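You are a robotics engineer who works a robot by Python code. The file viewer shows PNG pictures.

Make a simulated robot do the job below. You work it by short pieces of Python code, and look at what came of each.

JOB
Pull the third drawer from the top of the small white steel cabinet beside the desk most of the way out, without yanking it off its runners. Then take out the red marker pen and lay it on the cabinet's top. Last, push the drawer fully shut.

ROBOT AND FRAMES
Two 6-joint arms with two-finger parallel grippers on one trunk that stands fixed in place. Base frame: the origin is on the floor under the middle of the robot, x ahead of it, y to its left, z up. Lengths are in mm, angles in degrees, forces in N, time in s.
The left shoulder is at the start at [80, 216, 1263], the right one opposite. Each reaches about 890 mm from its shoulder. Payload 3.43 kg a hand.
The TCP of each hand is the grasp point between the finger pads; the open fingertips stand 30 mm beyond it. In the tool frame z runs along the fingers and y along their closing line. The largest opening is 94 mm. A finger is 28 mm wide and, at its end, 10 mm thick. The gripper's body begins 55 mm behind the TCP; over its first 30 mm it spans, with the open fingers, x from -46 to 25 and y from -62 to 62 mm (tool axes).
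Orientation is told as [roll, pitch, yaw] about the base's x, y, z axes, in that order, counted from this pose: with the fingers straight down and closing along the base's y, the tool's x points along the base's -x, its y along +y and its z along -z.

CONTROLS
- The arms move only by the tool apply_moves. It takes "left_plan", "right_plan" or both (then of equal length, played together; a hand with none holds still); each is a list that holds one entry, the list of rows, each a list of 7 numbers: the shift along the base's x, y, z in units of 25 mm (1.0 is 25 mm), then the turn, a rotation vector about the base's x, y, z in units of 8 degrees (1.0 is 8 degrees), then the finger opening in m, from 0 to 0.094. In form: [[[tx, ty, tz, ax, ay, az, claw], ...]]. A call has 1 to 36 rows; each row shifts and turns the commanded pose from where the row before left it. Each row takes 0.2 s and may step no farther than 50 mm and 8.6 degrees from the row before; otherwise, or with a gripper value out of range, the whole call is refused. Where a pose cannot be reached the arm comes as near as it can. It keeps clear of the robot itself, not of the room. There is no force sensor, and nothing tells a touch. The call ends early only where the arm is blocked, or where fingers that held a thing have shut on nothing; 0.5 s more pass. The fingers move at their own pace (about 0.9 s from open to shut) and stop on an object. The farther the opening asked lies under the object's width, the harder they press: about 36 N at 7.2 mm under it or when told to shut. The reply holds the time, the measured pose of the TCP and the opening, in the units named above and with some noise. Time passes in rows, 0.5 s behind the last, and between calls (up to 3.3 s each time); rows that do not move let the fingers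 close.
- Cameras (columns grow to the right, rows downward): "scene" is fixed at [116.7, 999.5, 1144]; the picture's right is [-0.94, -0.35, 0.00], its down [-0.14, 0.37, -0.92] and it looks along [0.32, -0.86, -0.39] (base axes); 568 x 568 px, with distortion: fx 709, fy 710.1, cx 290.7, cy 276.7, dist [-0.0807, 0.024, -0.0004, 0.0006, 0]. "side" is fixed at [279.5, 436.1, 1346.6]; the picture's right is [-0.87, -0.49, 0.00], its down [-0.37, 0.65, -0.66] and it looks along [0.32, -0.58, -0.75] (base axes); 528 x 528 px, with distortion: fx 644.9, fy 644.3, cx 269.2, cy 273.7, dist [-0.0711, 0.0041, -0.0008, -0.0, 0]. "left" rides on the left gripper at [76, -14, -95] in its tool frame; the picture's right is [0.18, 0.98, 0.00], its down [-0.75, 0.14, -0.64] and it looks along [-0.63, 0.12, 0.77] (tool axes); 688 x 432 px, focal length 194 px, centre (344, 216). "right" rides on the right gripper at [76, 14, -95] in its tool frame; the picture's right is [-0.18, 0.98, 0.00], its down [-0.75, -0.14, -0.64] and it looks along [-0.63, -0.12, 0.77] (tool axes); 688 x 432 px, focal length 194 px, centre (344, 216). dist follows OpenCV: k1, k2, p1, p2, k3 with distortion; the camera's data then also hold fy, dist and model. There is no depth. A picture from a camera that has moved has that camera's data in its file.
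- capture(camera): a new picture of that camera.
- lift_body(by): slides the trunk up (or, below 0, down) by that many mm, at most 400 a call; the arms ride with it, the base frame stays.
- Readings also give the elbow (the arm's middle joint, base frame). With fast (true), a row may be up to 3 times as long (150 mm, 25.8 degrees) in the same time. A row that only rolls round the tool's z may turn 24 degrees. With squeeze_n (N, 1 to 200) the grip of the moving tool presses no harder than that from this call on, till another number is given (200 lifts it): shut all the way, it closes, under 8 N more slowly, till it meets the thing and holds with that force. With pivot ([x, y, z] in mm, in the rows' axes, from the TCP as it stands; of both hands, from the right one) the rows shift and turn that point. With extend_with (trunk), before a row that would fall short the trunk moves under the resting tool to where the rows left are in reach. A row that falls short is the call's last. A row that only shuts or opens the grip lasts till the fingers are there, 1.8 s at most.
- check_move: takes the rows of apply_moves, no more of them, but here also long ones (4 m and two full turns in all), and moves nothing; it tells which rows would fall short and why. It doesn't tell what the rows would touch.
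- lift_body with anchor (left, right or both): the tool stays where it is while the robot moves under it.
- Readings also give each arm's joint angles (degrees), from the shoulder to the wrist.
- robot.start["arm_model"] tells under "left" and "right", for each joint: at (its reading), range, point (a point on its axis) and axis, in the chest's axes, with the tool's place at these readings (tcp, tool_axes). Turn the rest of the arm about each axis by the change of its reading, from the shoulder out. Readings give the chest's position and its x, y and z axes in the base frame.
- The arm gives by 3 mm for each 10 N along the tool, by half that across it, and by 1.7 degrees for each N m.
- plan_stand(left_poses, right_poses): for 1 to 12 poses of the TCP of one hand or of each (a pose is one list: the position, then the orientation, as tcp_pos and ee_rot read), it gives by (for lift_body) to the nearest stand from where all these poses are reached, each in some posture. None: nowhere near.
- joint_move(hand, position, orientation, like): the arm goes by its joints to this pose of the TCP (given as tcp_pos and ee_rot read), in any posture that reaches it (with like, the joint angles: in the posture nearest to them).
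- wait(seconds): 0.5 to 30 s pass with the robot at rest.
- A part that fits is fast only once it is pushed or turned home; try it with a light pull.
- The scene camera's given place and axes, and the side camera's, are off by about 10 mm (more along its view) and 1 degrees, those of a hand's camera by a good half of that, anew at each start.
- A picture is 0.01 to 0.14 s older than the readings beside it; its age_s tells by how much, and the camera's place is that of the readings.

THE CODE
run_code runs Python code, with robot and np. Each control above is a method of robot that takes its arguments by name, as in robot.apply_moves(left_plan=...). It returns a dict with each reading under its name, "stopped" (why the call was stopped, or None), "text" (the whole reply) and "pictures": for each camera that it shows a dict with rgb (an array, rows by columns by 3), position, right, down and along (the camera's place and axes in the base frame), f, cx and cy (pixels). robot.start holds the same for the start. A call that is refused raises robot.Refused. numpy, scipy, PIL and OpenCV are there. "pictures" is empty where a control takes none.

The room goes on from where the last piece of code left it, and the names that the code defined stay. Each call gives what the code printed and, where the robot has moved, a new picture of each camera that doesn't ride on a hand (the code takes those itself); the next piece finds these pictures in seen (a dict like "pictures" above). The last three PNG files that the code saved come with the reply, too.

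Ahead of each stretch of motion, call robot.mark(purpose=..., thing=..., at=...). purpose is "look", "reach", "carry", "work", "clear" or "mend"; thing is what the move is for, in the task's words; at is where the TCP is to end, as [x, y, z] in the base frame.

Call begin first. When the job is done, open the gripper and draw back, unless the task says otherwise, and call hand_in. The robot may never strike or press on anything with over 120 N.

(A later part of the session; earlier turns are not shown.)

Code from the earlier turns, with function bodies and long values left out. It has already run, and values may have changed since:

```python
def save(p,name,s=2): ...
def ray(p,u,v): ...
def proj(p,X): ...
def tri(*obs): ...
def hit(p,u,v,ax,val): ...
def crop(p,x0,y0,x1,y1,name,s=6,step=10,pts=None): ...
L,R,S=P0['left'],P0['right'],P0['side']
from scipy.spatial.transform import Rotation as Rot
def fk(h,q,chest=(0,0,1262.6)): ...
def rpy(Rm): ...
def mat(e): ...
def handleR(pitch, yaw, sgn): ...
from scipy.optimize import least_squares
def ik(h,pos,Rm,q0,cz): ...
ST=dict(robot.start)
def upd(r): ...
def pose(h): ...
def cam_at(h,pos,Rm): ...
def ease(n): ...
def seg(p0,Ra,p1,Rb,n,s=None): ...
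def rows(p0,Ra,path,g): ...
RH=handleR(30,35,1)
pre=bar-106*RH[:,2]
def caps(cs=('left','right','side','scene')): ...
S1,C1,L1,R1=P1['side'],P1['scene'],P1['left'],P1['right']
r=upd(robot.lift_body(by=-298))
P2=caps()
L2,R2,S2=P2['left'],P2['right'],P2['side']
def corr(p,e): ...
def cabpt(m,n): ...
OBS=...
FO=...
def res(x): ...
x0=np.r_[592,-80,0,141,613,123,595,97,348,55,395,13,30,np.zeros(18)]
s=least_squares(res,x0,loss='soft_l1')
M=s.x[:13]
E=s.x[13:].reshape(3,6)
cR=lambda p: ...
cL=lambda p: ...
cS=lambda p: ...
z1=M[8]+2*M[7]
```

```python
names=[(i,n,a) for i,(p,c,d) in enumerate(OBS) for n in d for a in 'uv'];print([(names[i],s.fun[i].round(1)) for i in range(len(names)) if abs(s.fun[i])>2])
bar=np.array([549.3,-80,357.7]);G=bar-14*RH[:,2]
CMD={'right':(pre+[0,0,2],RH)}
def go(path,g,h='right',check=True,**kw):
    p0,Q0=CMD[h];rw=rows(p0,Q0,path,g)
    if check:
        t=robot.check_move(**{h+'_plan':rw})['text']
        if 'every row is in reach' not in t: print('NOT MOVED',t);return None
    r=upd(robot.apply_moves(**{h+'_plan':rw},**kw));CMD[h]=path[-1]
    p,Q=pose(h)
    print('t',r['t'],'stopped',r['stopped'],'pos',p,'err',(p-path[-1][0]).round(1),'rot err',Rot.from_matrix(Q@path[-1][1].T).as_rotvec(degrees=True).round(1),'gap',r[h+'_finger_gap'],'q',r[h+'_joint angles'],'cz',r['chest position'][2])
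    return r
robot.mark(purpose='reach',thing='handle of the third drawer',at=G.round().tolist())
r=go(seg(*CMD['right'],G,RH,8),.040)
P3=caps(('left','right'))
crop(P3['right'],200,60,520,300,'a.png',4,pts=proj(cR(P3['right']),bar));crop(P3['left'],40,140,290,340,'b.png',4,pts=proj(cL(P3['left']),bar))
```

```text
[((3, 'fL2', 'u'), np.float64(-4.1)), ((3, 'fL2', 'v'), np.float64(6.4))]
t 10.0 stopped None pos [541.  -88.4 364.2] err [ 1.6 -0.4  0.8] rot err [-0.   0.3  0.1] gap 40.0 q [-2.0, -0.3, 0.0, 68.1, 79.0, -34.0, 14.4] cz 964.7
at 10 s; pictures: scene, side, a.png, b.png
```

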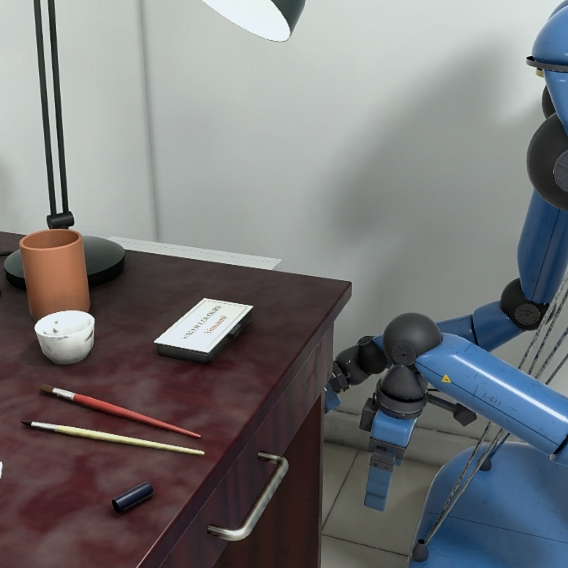

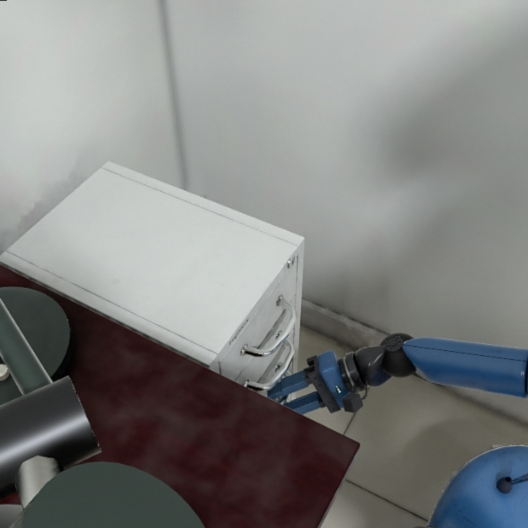

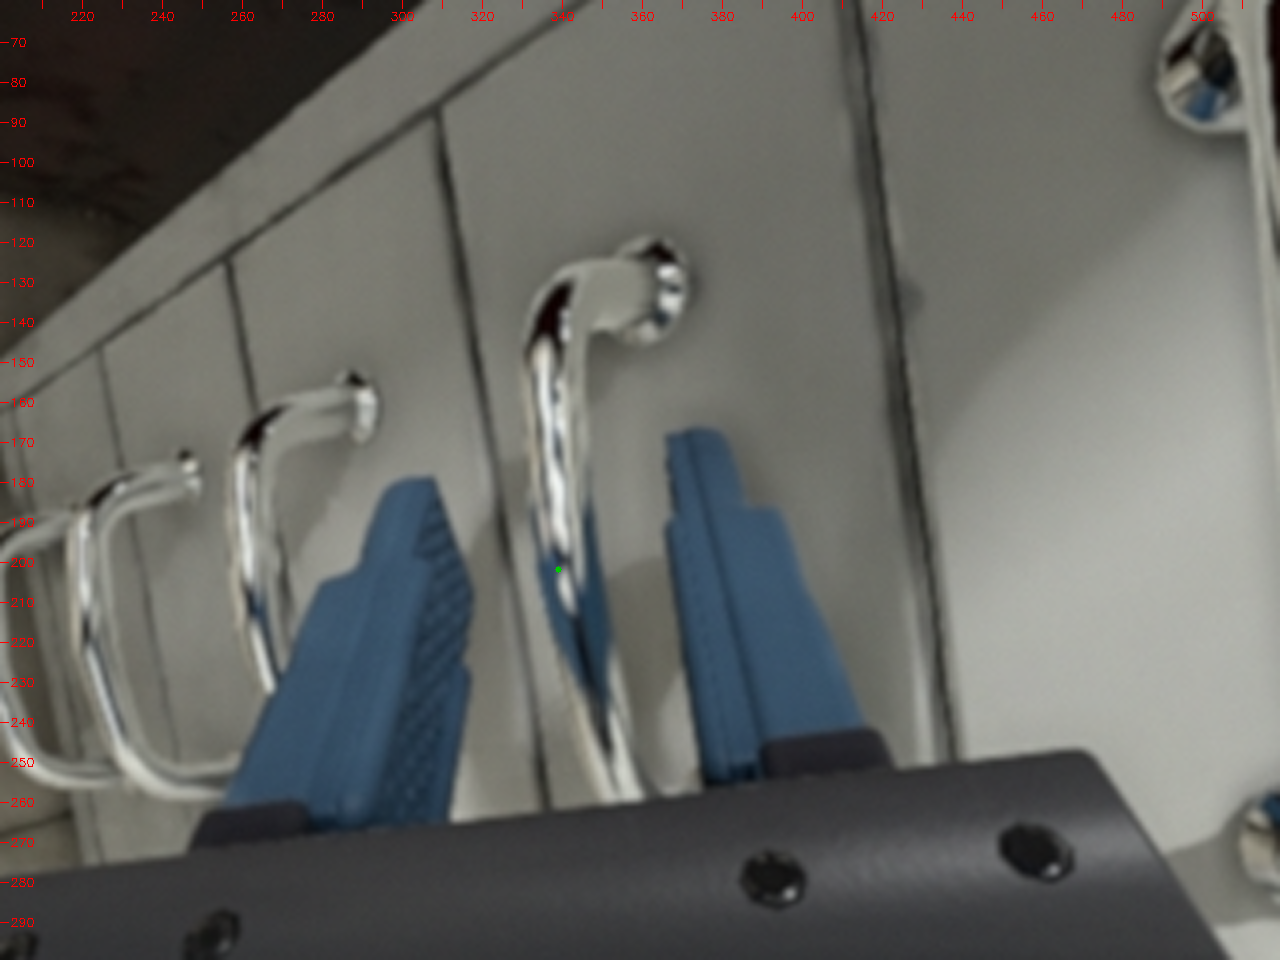

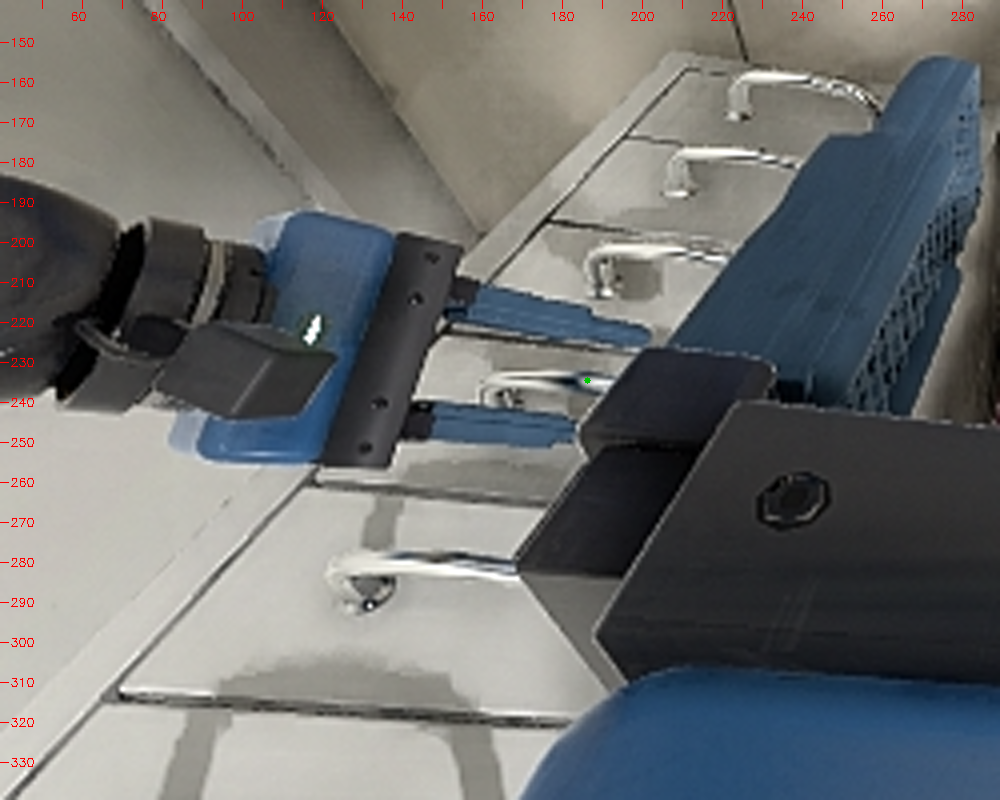

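```python
robot.mark(purpose='work',thing='third drawer: pull it out',at=(G+[-260,0,0]).round().tolist())
r=go([(G,RH)],0.0)
if 6<r['right_finger_gap']<16:
    r=go(seg(G,RH,G+[-215,0,0],RH,20),0.0)
P4=caps(('left','right'))
save(P4['left'],'l.png');save(P4['right'],'r.png')
```

```text
t 10.9 stopped None pos [540.4 -87.3 366.2] err [1.  0.7 2.8] rot err [-0.1  0.   0.1] gap 13.4 q [-2.0, -0.3, 0.0, 68.4, 78.7, -34.0, 14.6] cz 964.8
t 15.3 stopped None pos [326.8 -87.7 365.6] err [2.4 0.3 2.2] rot err [-0.1 -0.1  0.1] gap 13.3 q [-6.2, -31.4, 0.0, 92.3, 91.7, -29.6, 1.3] cz 964.7
at 15 s; pictures: scene, side, l.png, r.png
```

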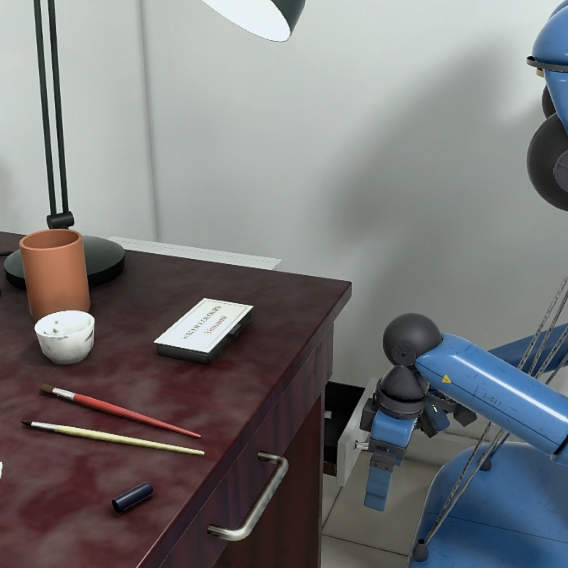

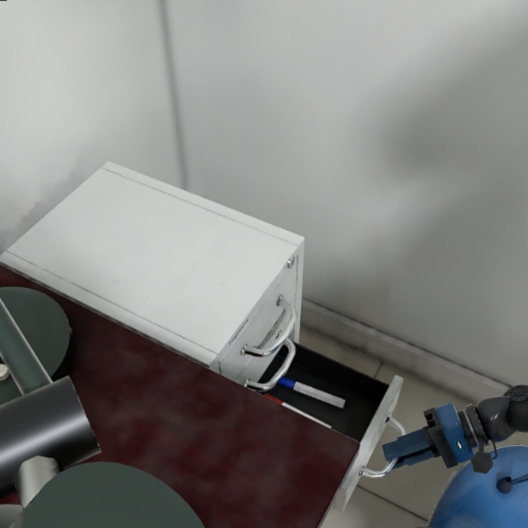

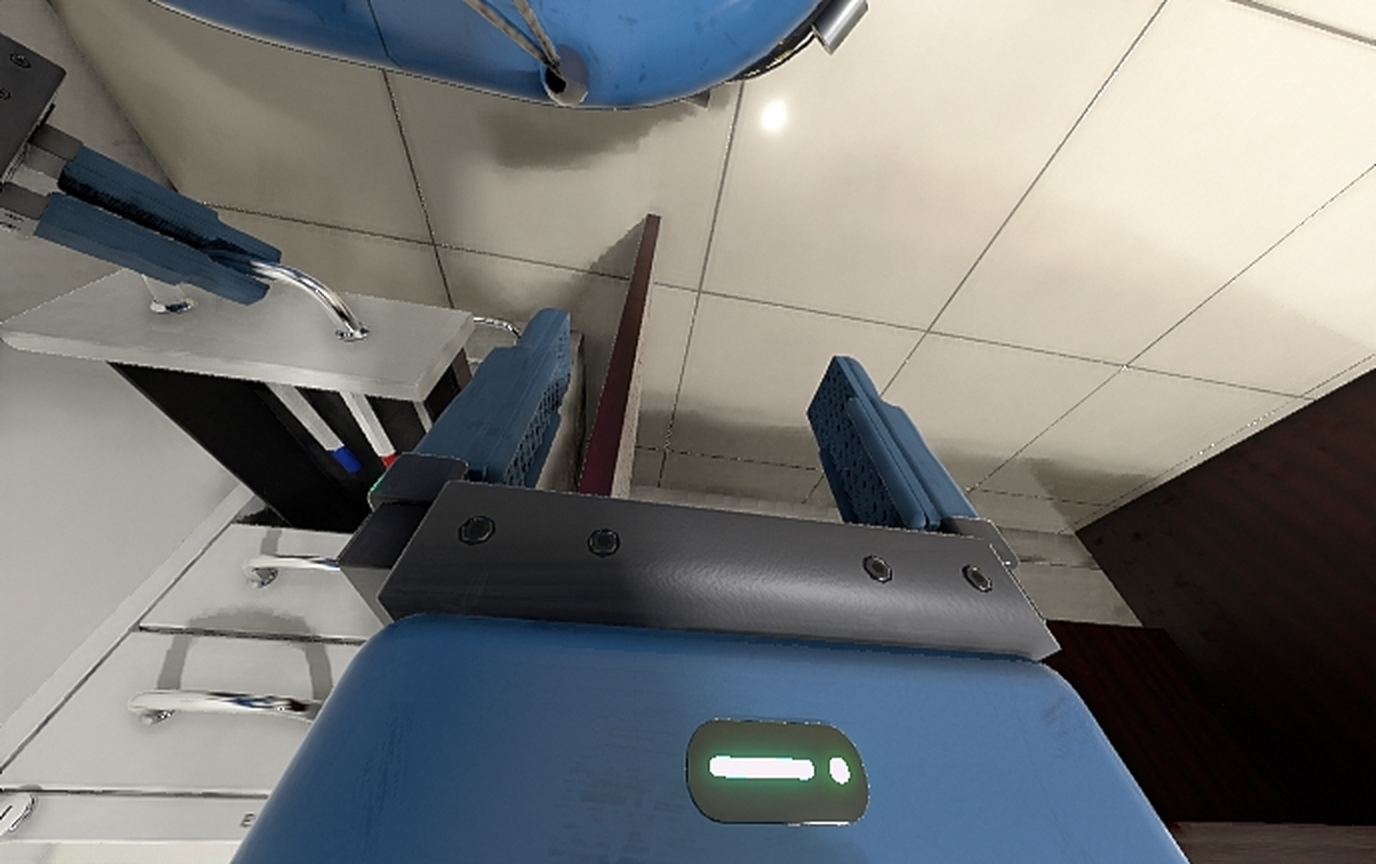

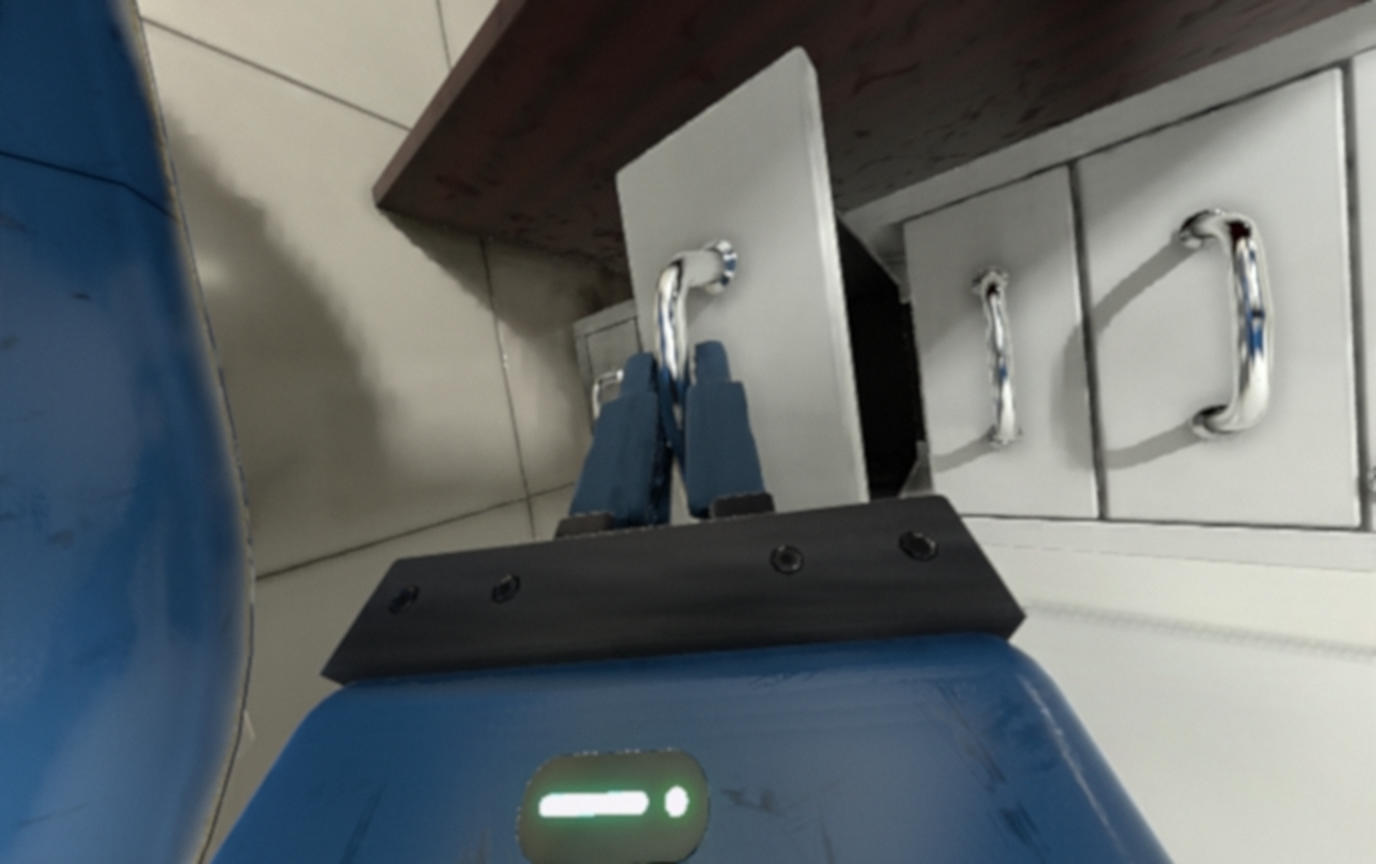

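```python
robot.mark(purpose='work',thing='third drawer: pull it out',at=(G+[-273,0,1]).round().tolist())
r=go(seg(*CMD['right'],G+[-273,0,1],RH,10),0.0,squeeze_n=15)
P5=caps()
save(P5['left'],'l.png');save(P5['right'],'r.png');crop(P5['side'],240,320,460,528,'s.png',5)
```

```text
t 17.5 stopped None pos [268.2 -86.7 365.5] err [1.8 1.3 1.1] rot err [-0.2 -0.4  0.1] gap 13.3 q [-14.4, -38.6, 0.0, 94.4, 109.0, -23.6, -13.3] cz 964.7
at 18 s; pictures: scene, side, l.png, r.png, s.png
```

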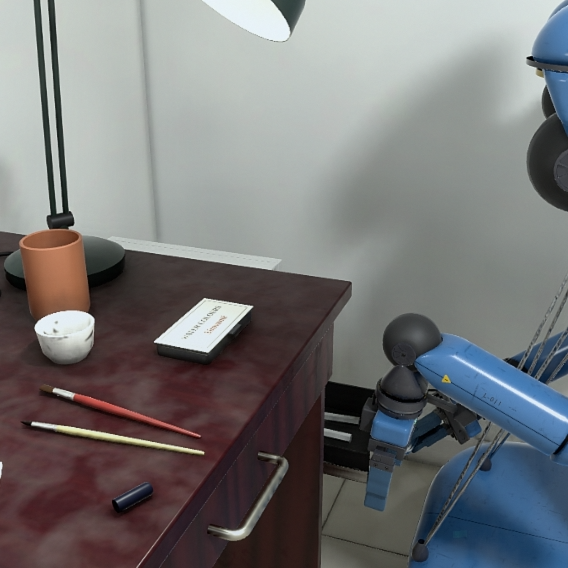

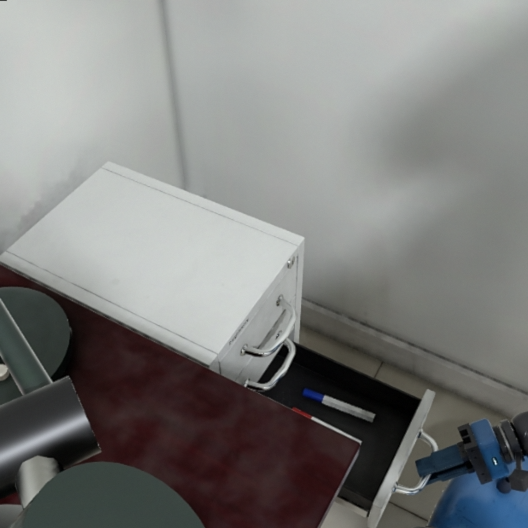

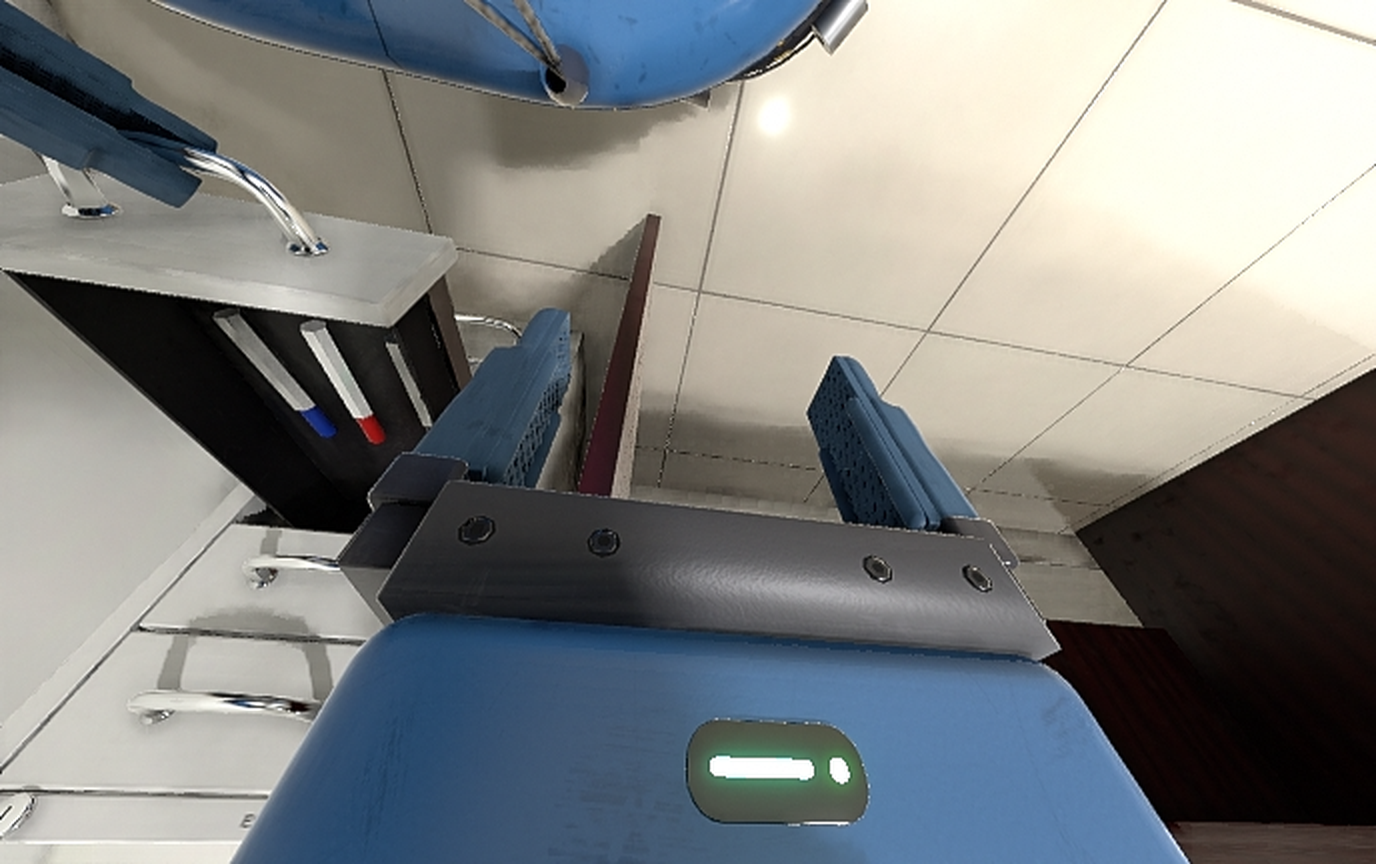

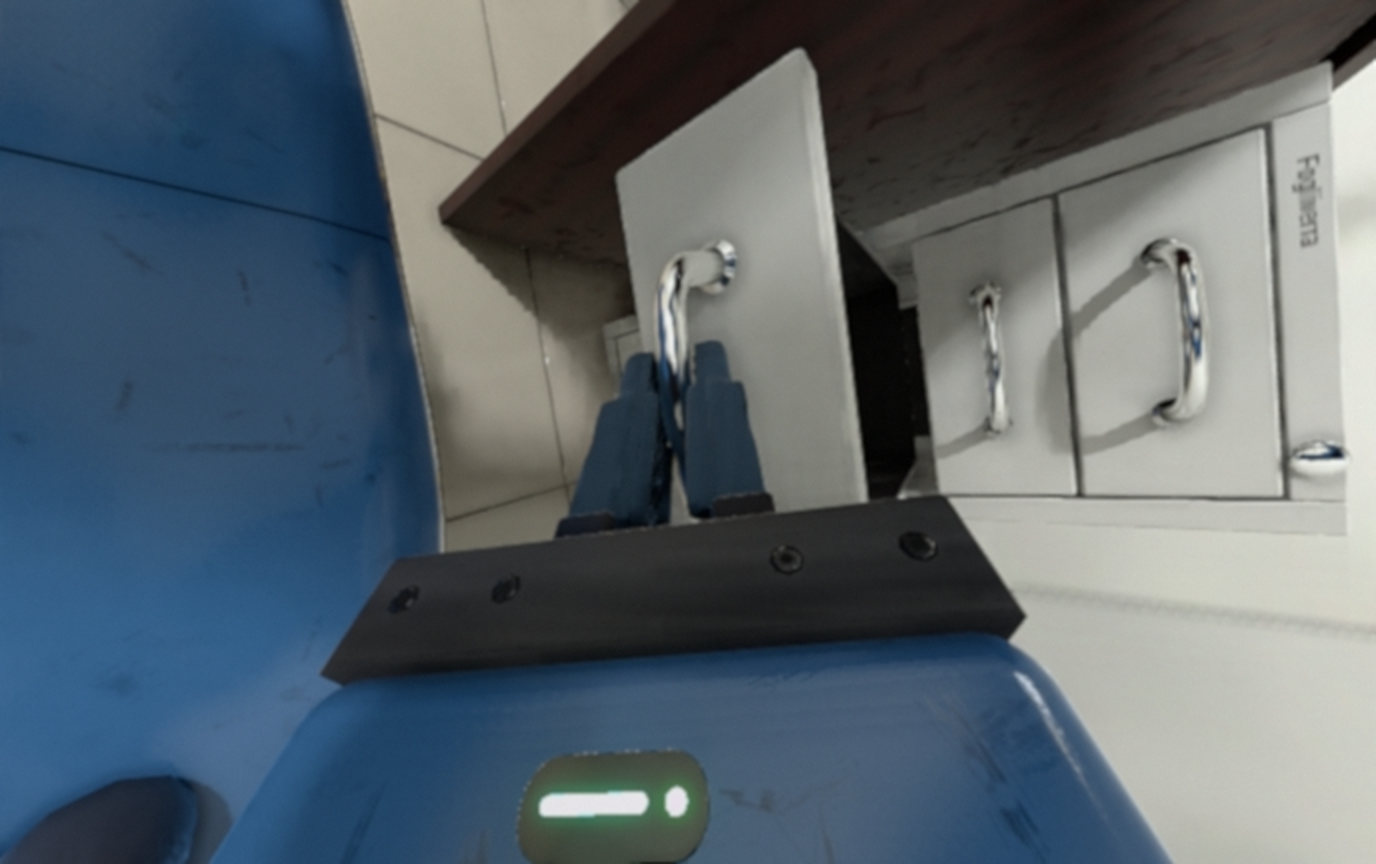

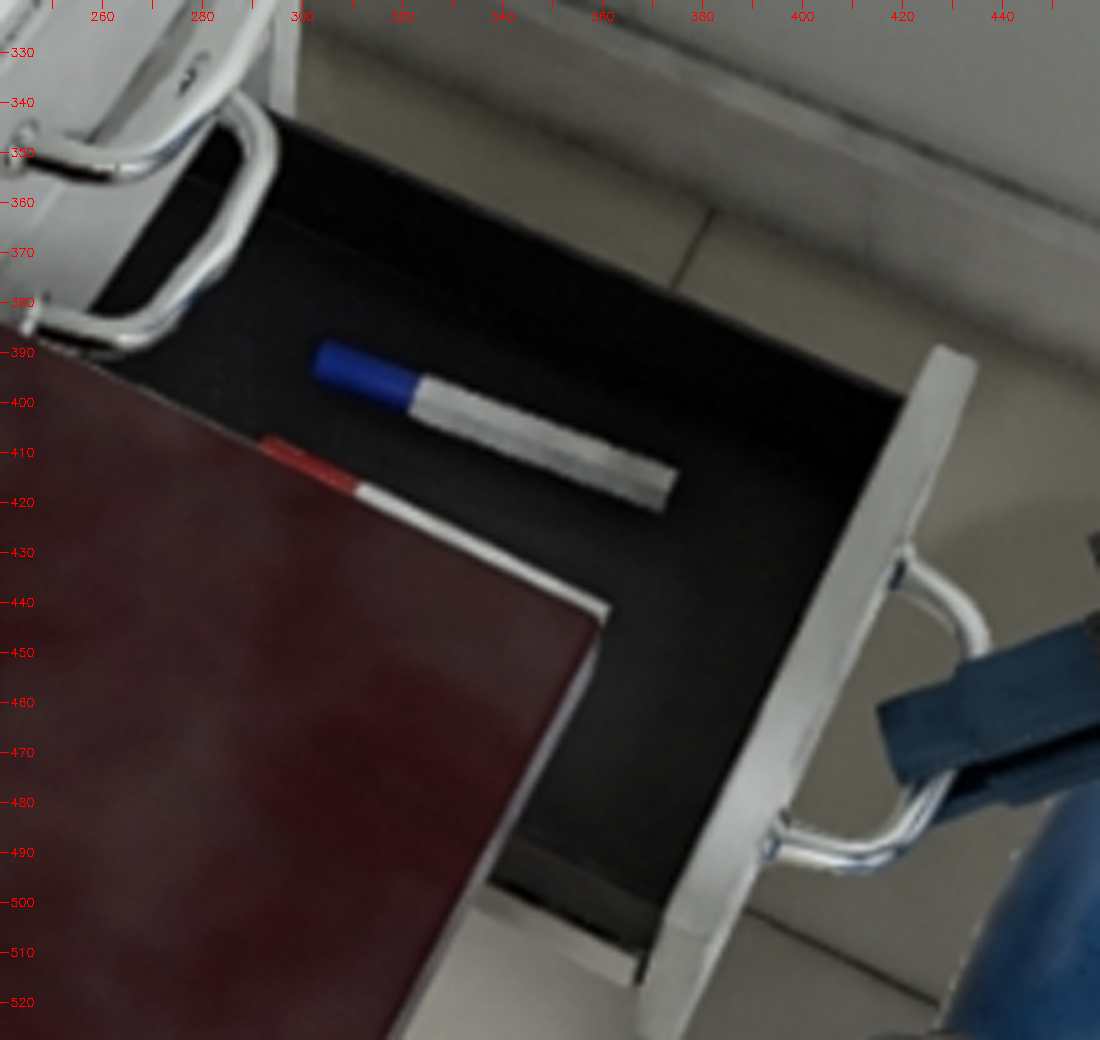

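```python
L5,S5,C5,R5=P5['left'],P5['side'],P5['scene'],P5['right']
def bright(p,g=.55): return dict(p,rgb=(255*(p['rgb']/255.)**g).astype(np.uint8))
crop(bright(L5),80,130,250,280,'a.png',7)
crop(bright(C5),310,370,410,500,'b.png',7)
```

```text
at 18 s; pictures: a.png, b.png
```

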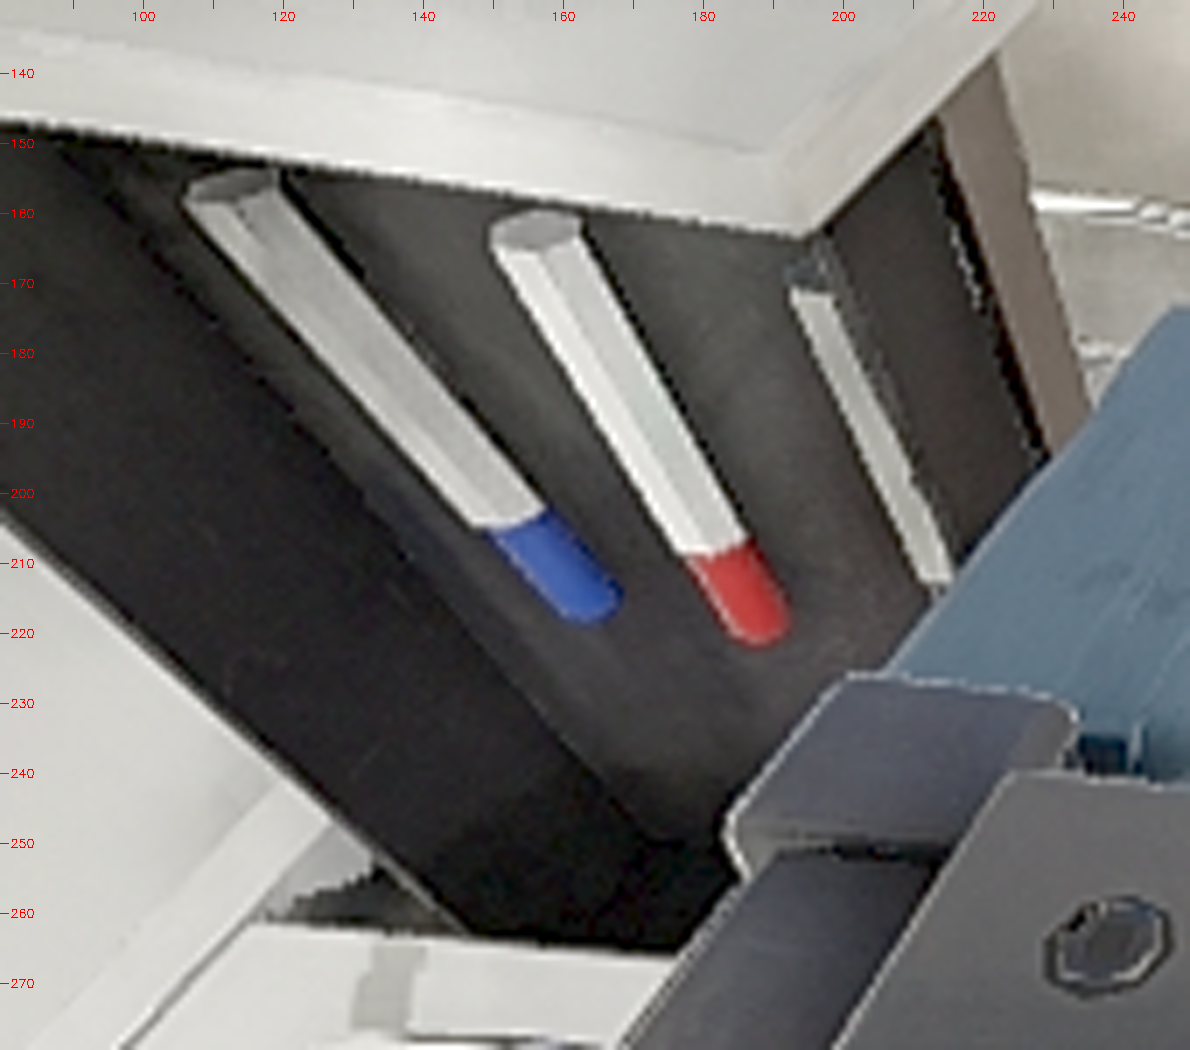

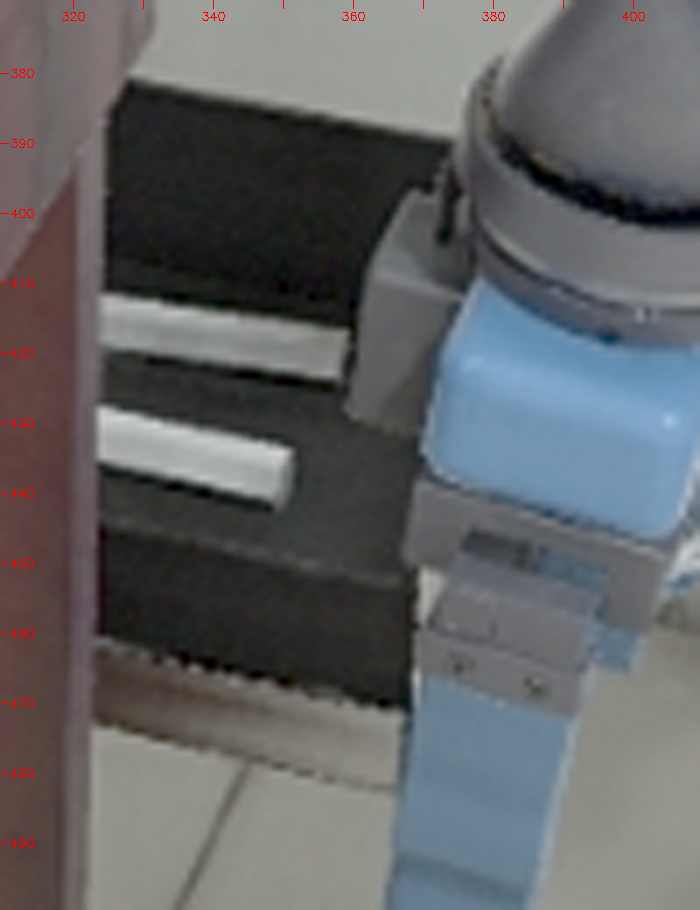

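```python
l5,s5=cL(L5),cS(S5)
print('foot check',tri((l5,153.5,123.5),(s5,395,487)))
print('blue end',tri((l5,112.8,156.3),(s5,373.3,417.5)),'blue cap start',tri((l5,153.5,202),(s5,322.8,399.5)),'tip',tri((l5,164,215.5),(s5,303.6,392)))
for z in [322,327,332]:
    print(z,'red',hit(l5,156.2,162.5,2,z),hit(l5,188,218.8,2,z),'blue',hit(l5,112.8,156.3,2,z),hit(l5,164,215.5,2,z),'green',hit(l5,197.5,168,2,z),hit(l5,215,210,2,z))
print('floor edge R',[hit(l5,u,v,1,y) for u,v in [(100,164),(160,233)] for y in(-178,-183)],[hit(s5,300,365,1,y) for y in(-178,-183)])
print('wall top R',[hit(l5,u,v,1,y) for u,v in [(100,221)] for y in(-180,-185)],[hit(s5,340,363,1,y) for y in(-180,-185)])
print('wall top L',[hit(l5,205,186,1,y) for y in(20,25)])
a=hit(l5,156.2,162.5,2,327)
print('dia',hit(l5,149.8,163.3,0,a[0]),hit(l5,162.5,162,0,a[0]))
```

```text
foot check (array([318. , -25.3, 360.4]), [0.6, 0.6])
blue end (array([ 402.7, -142.6,  327.3]), [1.3, 1.3]) blue cap start (array([ 497.7, -132.2,  326.9]), [1.3, 1.3]) tip (array([ 534.9, -129.7,  327.3]), [2.1, 2.1])
322 red [406.1 -88.6 322. ] [543.3 -93.  322. ] blue [ 406.4 -150.4  322. ] [ 541.7 -138.4  322. ] green [404.9 -26.7 322. ] [504.2 -28.3 322. ]
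327 red [402.  -83.6 327. ] [536.8 -87.9 327. ] blue [ 402.4 -144.3  327. ] [ 535.2 -132.5  327. ] green [400.9 -22.9 327. ] [498.4 -24.4 327. ]
332 red [398.  -78.6 332. ] [530.2 -82.9 332. ] blue [ 398.3 -138.2  332. ] [ 528.6 -126.6  332. ] green [396.9 -19.  332. ] [492.5 -20.6 332. ]
floor edge R [array([ 424.2, -178. ,  324. ]), array([ 427.5, -183. ,  320.3]), array([ 609.9, -178. ,  321.4]), array([ 615.8, -183. ,  317.6])] [array([ 569.8, -178. ,  324.5]), array([ 572.2, -183. ,  316.2])]
wall top R [array([ 497.4, -180. ,  382.9]), array([ 501.7, -185. ,  380. ])] [array([ 492.2, -180. ,  385.4]), array([ 493.9, -185. ,  377.6])]
wall top L [array([384.7,  20. , 383.4]), array([378.5,  25. , 389.9])]
dia [402.  -90.  331.2] [402.  -76.7 323.5]
at 18 s; pictures: none, as the robot has not moved
```

```python
from scipy.interpolate import PchipInterpolator, CubicSpline
def spline(W,Ra,n,wrot=2.5,a=.25):
    # W: list of (pos, rotation); smooth path with a trapezoid-like speed
    X=np.array([np.r_[p,Rot.from_matrix(Q@Ra.T).as_rotvec(degrees=True)*wrot] for p,Q in W],float)
    d=np.r_[0,np.cumsum(np.linalg.norm(np.diff(X,axis=0),axis=1))]
    f=PchipInterpolator(d,X);t=(np.arange(n)+.5)/n
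    v=np.sin(np.minimum(np.minimum(t,1-t)/a,1)*np.pi/2);s=np.cumsum(v)/v.sum()*d[-1]
    return [(x[:3],Rot.from_rotvec(x[3:]/wrot,degrees=True).as_matrix()@Ra) for x in f(s)]
def sl(A,B,k): return Rot.from_rotvec(Rot.from_matrix(B@A.T).as_rotvec()*k).as_matrix()@A
def boxpts(lo,hi,st=7):
    return np.array(np.meshgrid(*[np.linspace(a,b,max(2,int((b-a)/st)+1)) for a,b in zip(lo,hi)])).reshape(3,-1).T
def handpts(g):
    h=g*500
    return {'fing':np.vstack([boxpts((-14,h,0),(14,h+10,30),4),boxpts((-14,-h-10,0),(14,-h,30),4),boxpts((-15,h,-55),(15,h+17,5)),boxpts((-15,-h-17,-55),(15,-h,5))]),
     'body':np.vstack([boxpts((-46,-62,-115),(25,62,-55),10),boxpts((-42,-42,-245),(42,42,-115),14)]),'cam':boxpts((55,-8,-120),(100,36,-76),10)}
def dbox(P,lo,hi): return np.linalg.norm(np.maximum(np.maximum(np.array(lo)-P,P-np.array(hi)),0),axis=1).min()
hb=np.array([[0,55.5],[-20,54],[-33,47],[-39,32],[-42,10],[-42,0]]);hb=np.vstack([hb,hb[::-1]*[1,-1]]);hb=np.array([np.interp(np.linspace(0,11,45),np.arange(12),hb[:,i]) for i in(0,1)]).T
def dh(P,x,z):
    H=np.c_[hb[:,0]+x,hb[:,1]-80,np.full(len(hb),z)];return np.linalg.norm(P[:,None]-H,axis=2).min()-7
def clear(p,Q,g,out):
    o={}
    for k,T in handpts(g).items():
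        Pp=T@Q.T+p;xf=591-out
        d={'cab':dbox(Pp,(591,-219,0),(991,59,620)),'h1':dh(Pp,591,552),'h2':dh(Pp,591,455),'h3':dh(Pp,xf,359),'h4':dh(Pp,591,262),'front':dbox(Pp,(xf,-196,309),(xf+18,36,404)),
        'wR':dbox(Pp,(xf,-185,315),(591,-176,385)),'wL':dbox(Pp,(xf,16,315),(591,25,385)),'desk':dbox(Pp,(346,132,0),(1000,900,754)),'base':dbox(Pp,(-200,-250,0),(240,250,280))}
        m=min(d,key=d.get);o[k]=(m,round(d[m]))
    return o
def review(path,g,out,q=None):
    q=ST['right_joint angles'] if q is None else q;g=np.broadcast_to(g,len(path))
    for (p,Q),c in zip(path,g):
        q,e=ik('right',p,Q,q,ST['chest position'][2]);print(p.round(),q.round(),e,clear(p,Q,c,out))
    return q
RP=mat([0,-10,-1.5])
for x in [680,700,720,740,760]:
    print(x,[ik('right',np.array([x,-100,z]),RP,[-10,40,0,60,0,-100,10],964.7) for z in(653,690)])
mk=np.array([466,-84.3,327.]);GP=mk+[-2,0,26.5];HV=GP-60*RP[:,2]
p0=CMD['right'][0]
W=[(p0,RH),(p0+[-22,-14,15],RH),((256,-104,440),sl(RH,RP,.15)),((345,-95,478),sl(RH,RP,.6)),((432,-86,462),sl(RH,RP,.95)),(HV,RP)]
pa=spline(W,RH,19);review(pa,.044,272)
rw=np.array(rows(p0,RH,pa,.044)[0]);print(np.linalg.norm(rw[:,:3],axis=1).max()*25,np.linalg.norm(rw[:,3:6],axis=1).max()*8)
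print(robot.check_move(right_plan=rows(p0,RH,pa,.044))['text'])
```

```text
680 [(array([ -11.7,   44.6,    0. ,   74.4,   -2.4, -109.3,   12.2]), 0.0), (array([ -11.7,   47.4,    0. ,   76.3,   -2.5, -113.9,   12. ]), 0.0)]
700 [(array([ -11.3,   48. ,    0. ,   67.8,   -2.3, -106. ,   12. ]), 0.0), (array([ -11.3,   50.6,    0. ,   69.8,   -2.3, -110.6,   11.8]), 0.0)]
720 [(array([ -10.9,   51.8,    0. ,   60.3,   -2.2, -102.3,   11.8]), 0.0), (array([ -10.9,   54.1,    0. ,   62.5,   -2.2, -106.8,   11.6]), 0.0)]
740 [(array([-10.6,  56.2,   0. ,  51.5,  -2.1, -97.8,  11.6]), 0.0), (array([ -10.6,   58.2,    0. ,   54. ,   -2.1, -102.5,   11.4]), 0.0)]
760 [(array([-10.2,  61.7,   0. ,  40. ,  -2. , -92. ,  11.5]), 0.0), (array([-10.2,  63.3,   0. ,  43.5,  -2. , -97. ,  11.3]), 0.0)]
[262. -91. 366.] [-11. -40.   0.  95. 106. -26. -12.] 0.0 {'fing': ('front', 13), 'body': ('base', 42), 'cam': ('h3', 103)}
[250. -98. 372.] [ -0. -42.   0.  96.  97. -35.  -9.] 0.0 {'fing': ('h3', 13), 'body': ('base', 48), 'cam': ('h3', 117)}
[ 245. -102.  384.] [ 13. -44.   0. 100.  88. -46.  -6.] 0.0 {'fing': ('h3', 12), 'body': ('base', 60), 'cam': ('h3', 128)}
[ 247. -103.  407.] [ 13. -45.   0. 107.  80. -47.   0.] 0.0 {'fing': ('h3', 11), 'body': ('front', 81), 'cam': ('h3', 138)}
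[ 253. -104.  432.] [ 10. -47.   0. 115.  68. -47.  10.] 0.0 {'fing': ('h3', 25), 'body': ('front', 88), 'cam': ('h3', 152)}
[ 260. -104.  446.] [  5. -46.   0. 120.  57. -48.  19.] 0.0 {'fing': ('h3', 36), 'body': ('front', 89), 'cam': ('h3', 158)}
[ 273. -103.  457.] [  1. -44.   0. 124.  46. -51.  27.] 0.0 {'fing': ('front', 35), 'body': ('front', 83), 'cam': ('h3', 161)}
[ 291. -101.  466.] [ -4. -40.   0. 127.  36. -57.  34.] 0.0 {'fing': ('front', 26), 'body': ('front', 76), 'cam': ('front', 155)}
[310. -99. 473.] [ -8. -34.   0. 128.  28. -65.  38.] 0.0 {'fing': ('front', 26), 'body': ('front', 78), 'cam': ('front', 148)}
[331. -97. 477.] [-11. -28.   0. 128.  21. -73.  39.] 0.0 {'fing': ('front', 29), 'body': ('front', 88), 'cam': ('front', 142)}
[350. -95. 478.] [-13. -23.   0. 127.  16. -80.  38.] 0.0 {'fing': ('front', 31), 'body': ('front', 94), 'cam': ('front', 137)}
[370. -92. 477.] [-16. -17.   0. 124.  12. -87.  36.] 0.0 {'fing': ('front', 37), 'body': ('front', 97), 'cam': ('front', 132)}
[392. -90. 474.] [-18. -11.   0. 120.   7. -92.  32.] 0.0 {'fing': ('front', 52), 'body': ('front', 102), 'cam': ('front', 128)}
[412. -88. 469.] [-20.  -6.   0. 115.   2. -96.  29.] 0.0 {'fing': ('front', 70), 'body': ('h1', 92), 'cam': ('front', 121)}
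[429. -86. 463.] [-21.  -3.   0. 111.  -1. -97.  26.] 0.0 {'fing': ('wR', 75), 'body': ('h1', 79), 'cam': ('front', 115)}
[440. -85. 452.] [-21.  -1.   0. 107.  -2. -96.  24.] 0.0 {'fing': ('wR', 69), 'body': ('h1', 71), 'cam': ('front', 104)}
[448. -84. 432.] [-21.   0.   0. 102.  -3. -93.  23.] 0.0 {'fing': ('wR', 62), 'body': ('h1', 67), 'cam': ('front', 85)}
[452. -84. 418.] [-21.   1.   0.  99.  -4. -90.  23.] 0.0 {'fing': ('wR', 59), 'body': ('h2', 59), 'cam': ('front', 71)}
[454. -84. 413.] [-21.   1.   0.  98.  -4. -89.  23.] 0.0 {'fing': ('wR', 57), 'body': ('h2', 56), 'cam': ('front', 66)}
25.830388220021096 8.263213032324575
every row is in reach
at 18 s; pictures: scene, side
```

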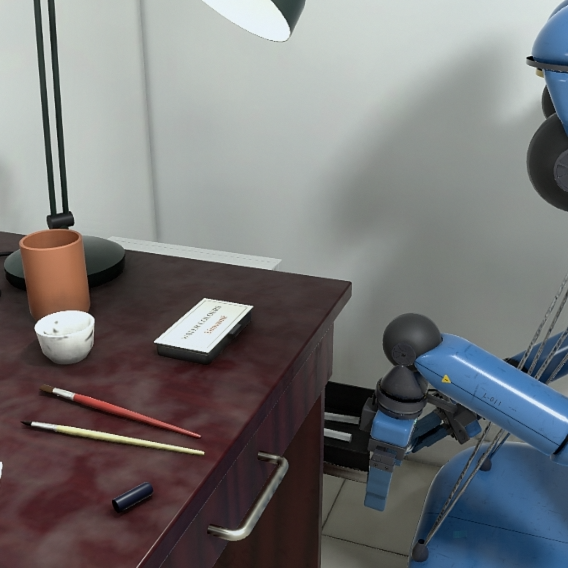

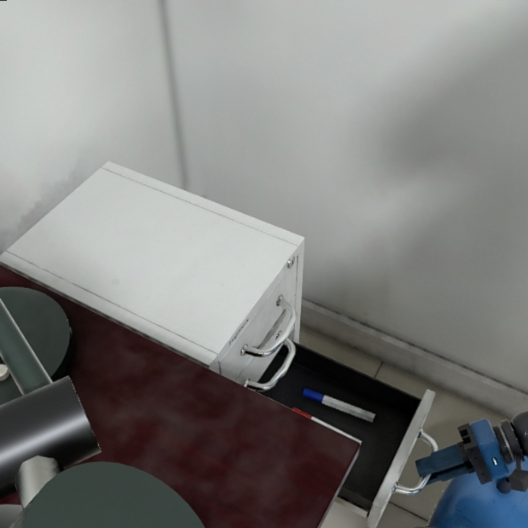

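```python
W=[(p0,RH),(p0+[-24,-11,14],RH),((252,-101,440),sl(RH,RP,.15)),((345,-95,478),sl(RH,RP,.6)),((432,-86,462),sl(RH,RP,.95)),(HV,RP)]
pa=spline(W,RH,21)
robot.mark(purpose='clear',thing='handle of the third drawer',at=p0.round().tolist())
r=go([(p0,RH)],.042)
if r['right_finger_gap']>38:
    robot.mark(purpose='reach',thing='red marker pen',at=GP.round().tolist())
    r=go(pa,.042)
P6=caps()
ends=np.array([[402,-82.5,327],[536,-86,327]])
crop(bright(P6['right'],.7),180,0,520,300,'a.png',4,pts=proj(cR(P6['right']),ends));crop(P6['left'],0,80,300,340,'b.png',4)
```

```text
t 18.5 stopped None pos [266.8 -87.4 364. ] err [ 0.4  0.6 -0.4] rot err [ 0.2 -0.1  0. ] gap 42.2 q [-13.3, -38.6, 0.0, 93.9, 108.7, -24.8, -13.2] cz 964.7
t 23.0 stopped None pos [454.5 -82.4 413.2] err [0.9 1.6 0.6] rot err [ 0.2  0.1 -0.3] gap 42.2 q [-21.5, 1.2, 0.0, 97.6, -3.9, -89.5, 23.0] cz 964.7
at 23 s; pictures: scene, side, a.png, b.png
```

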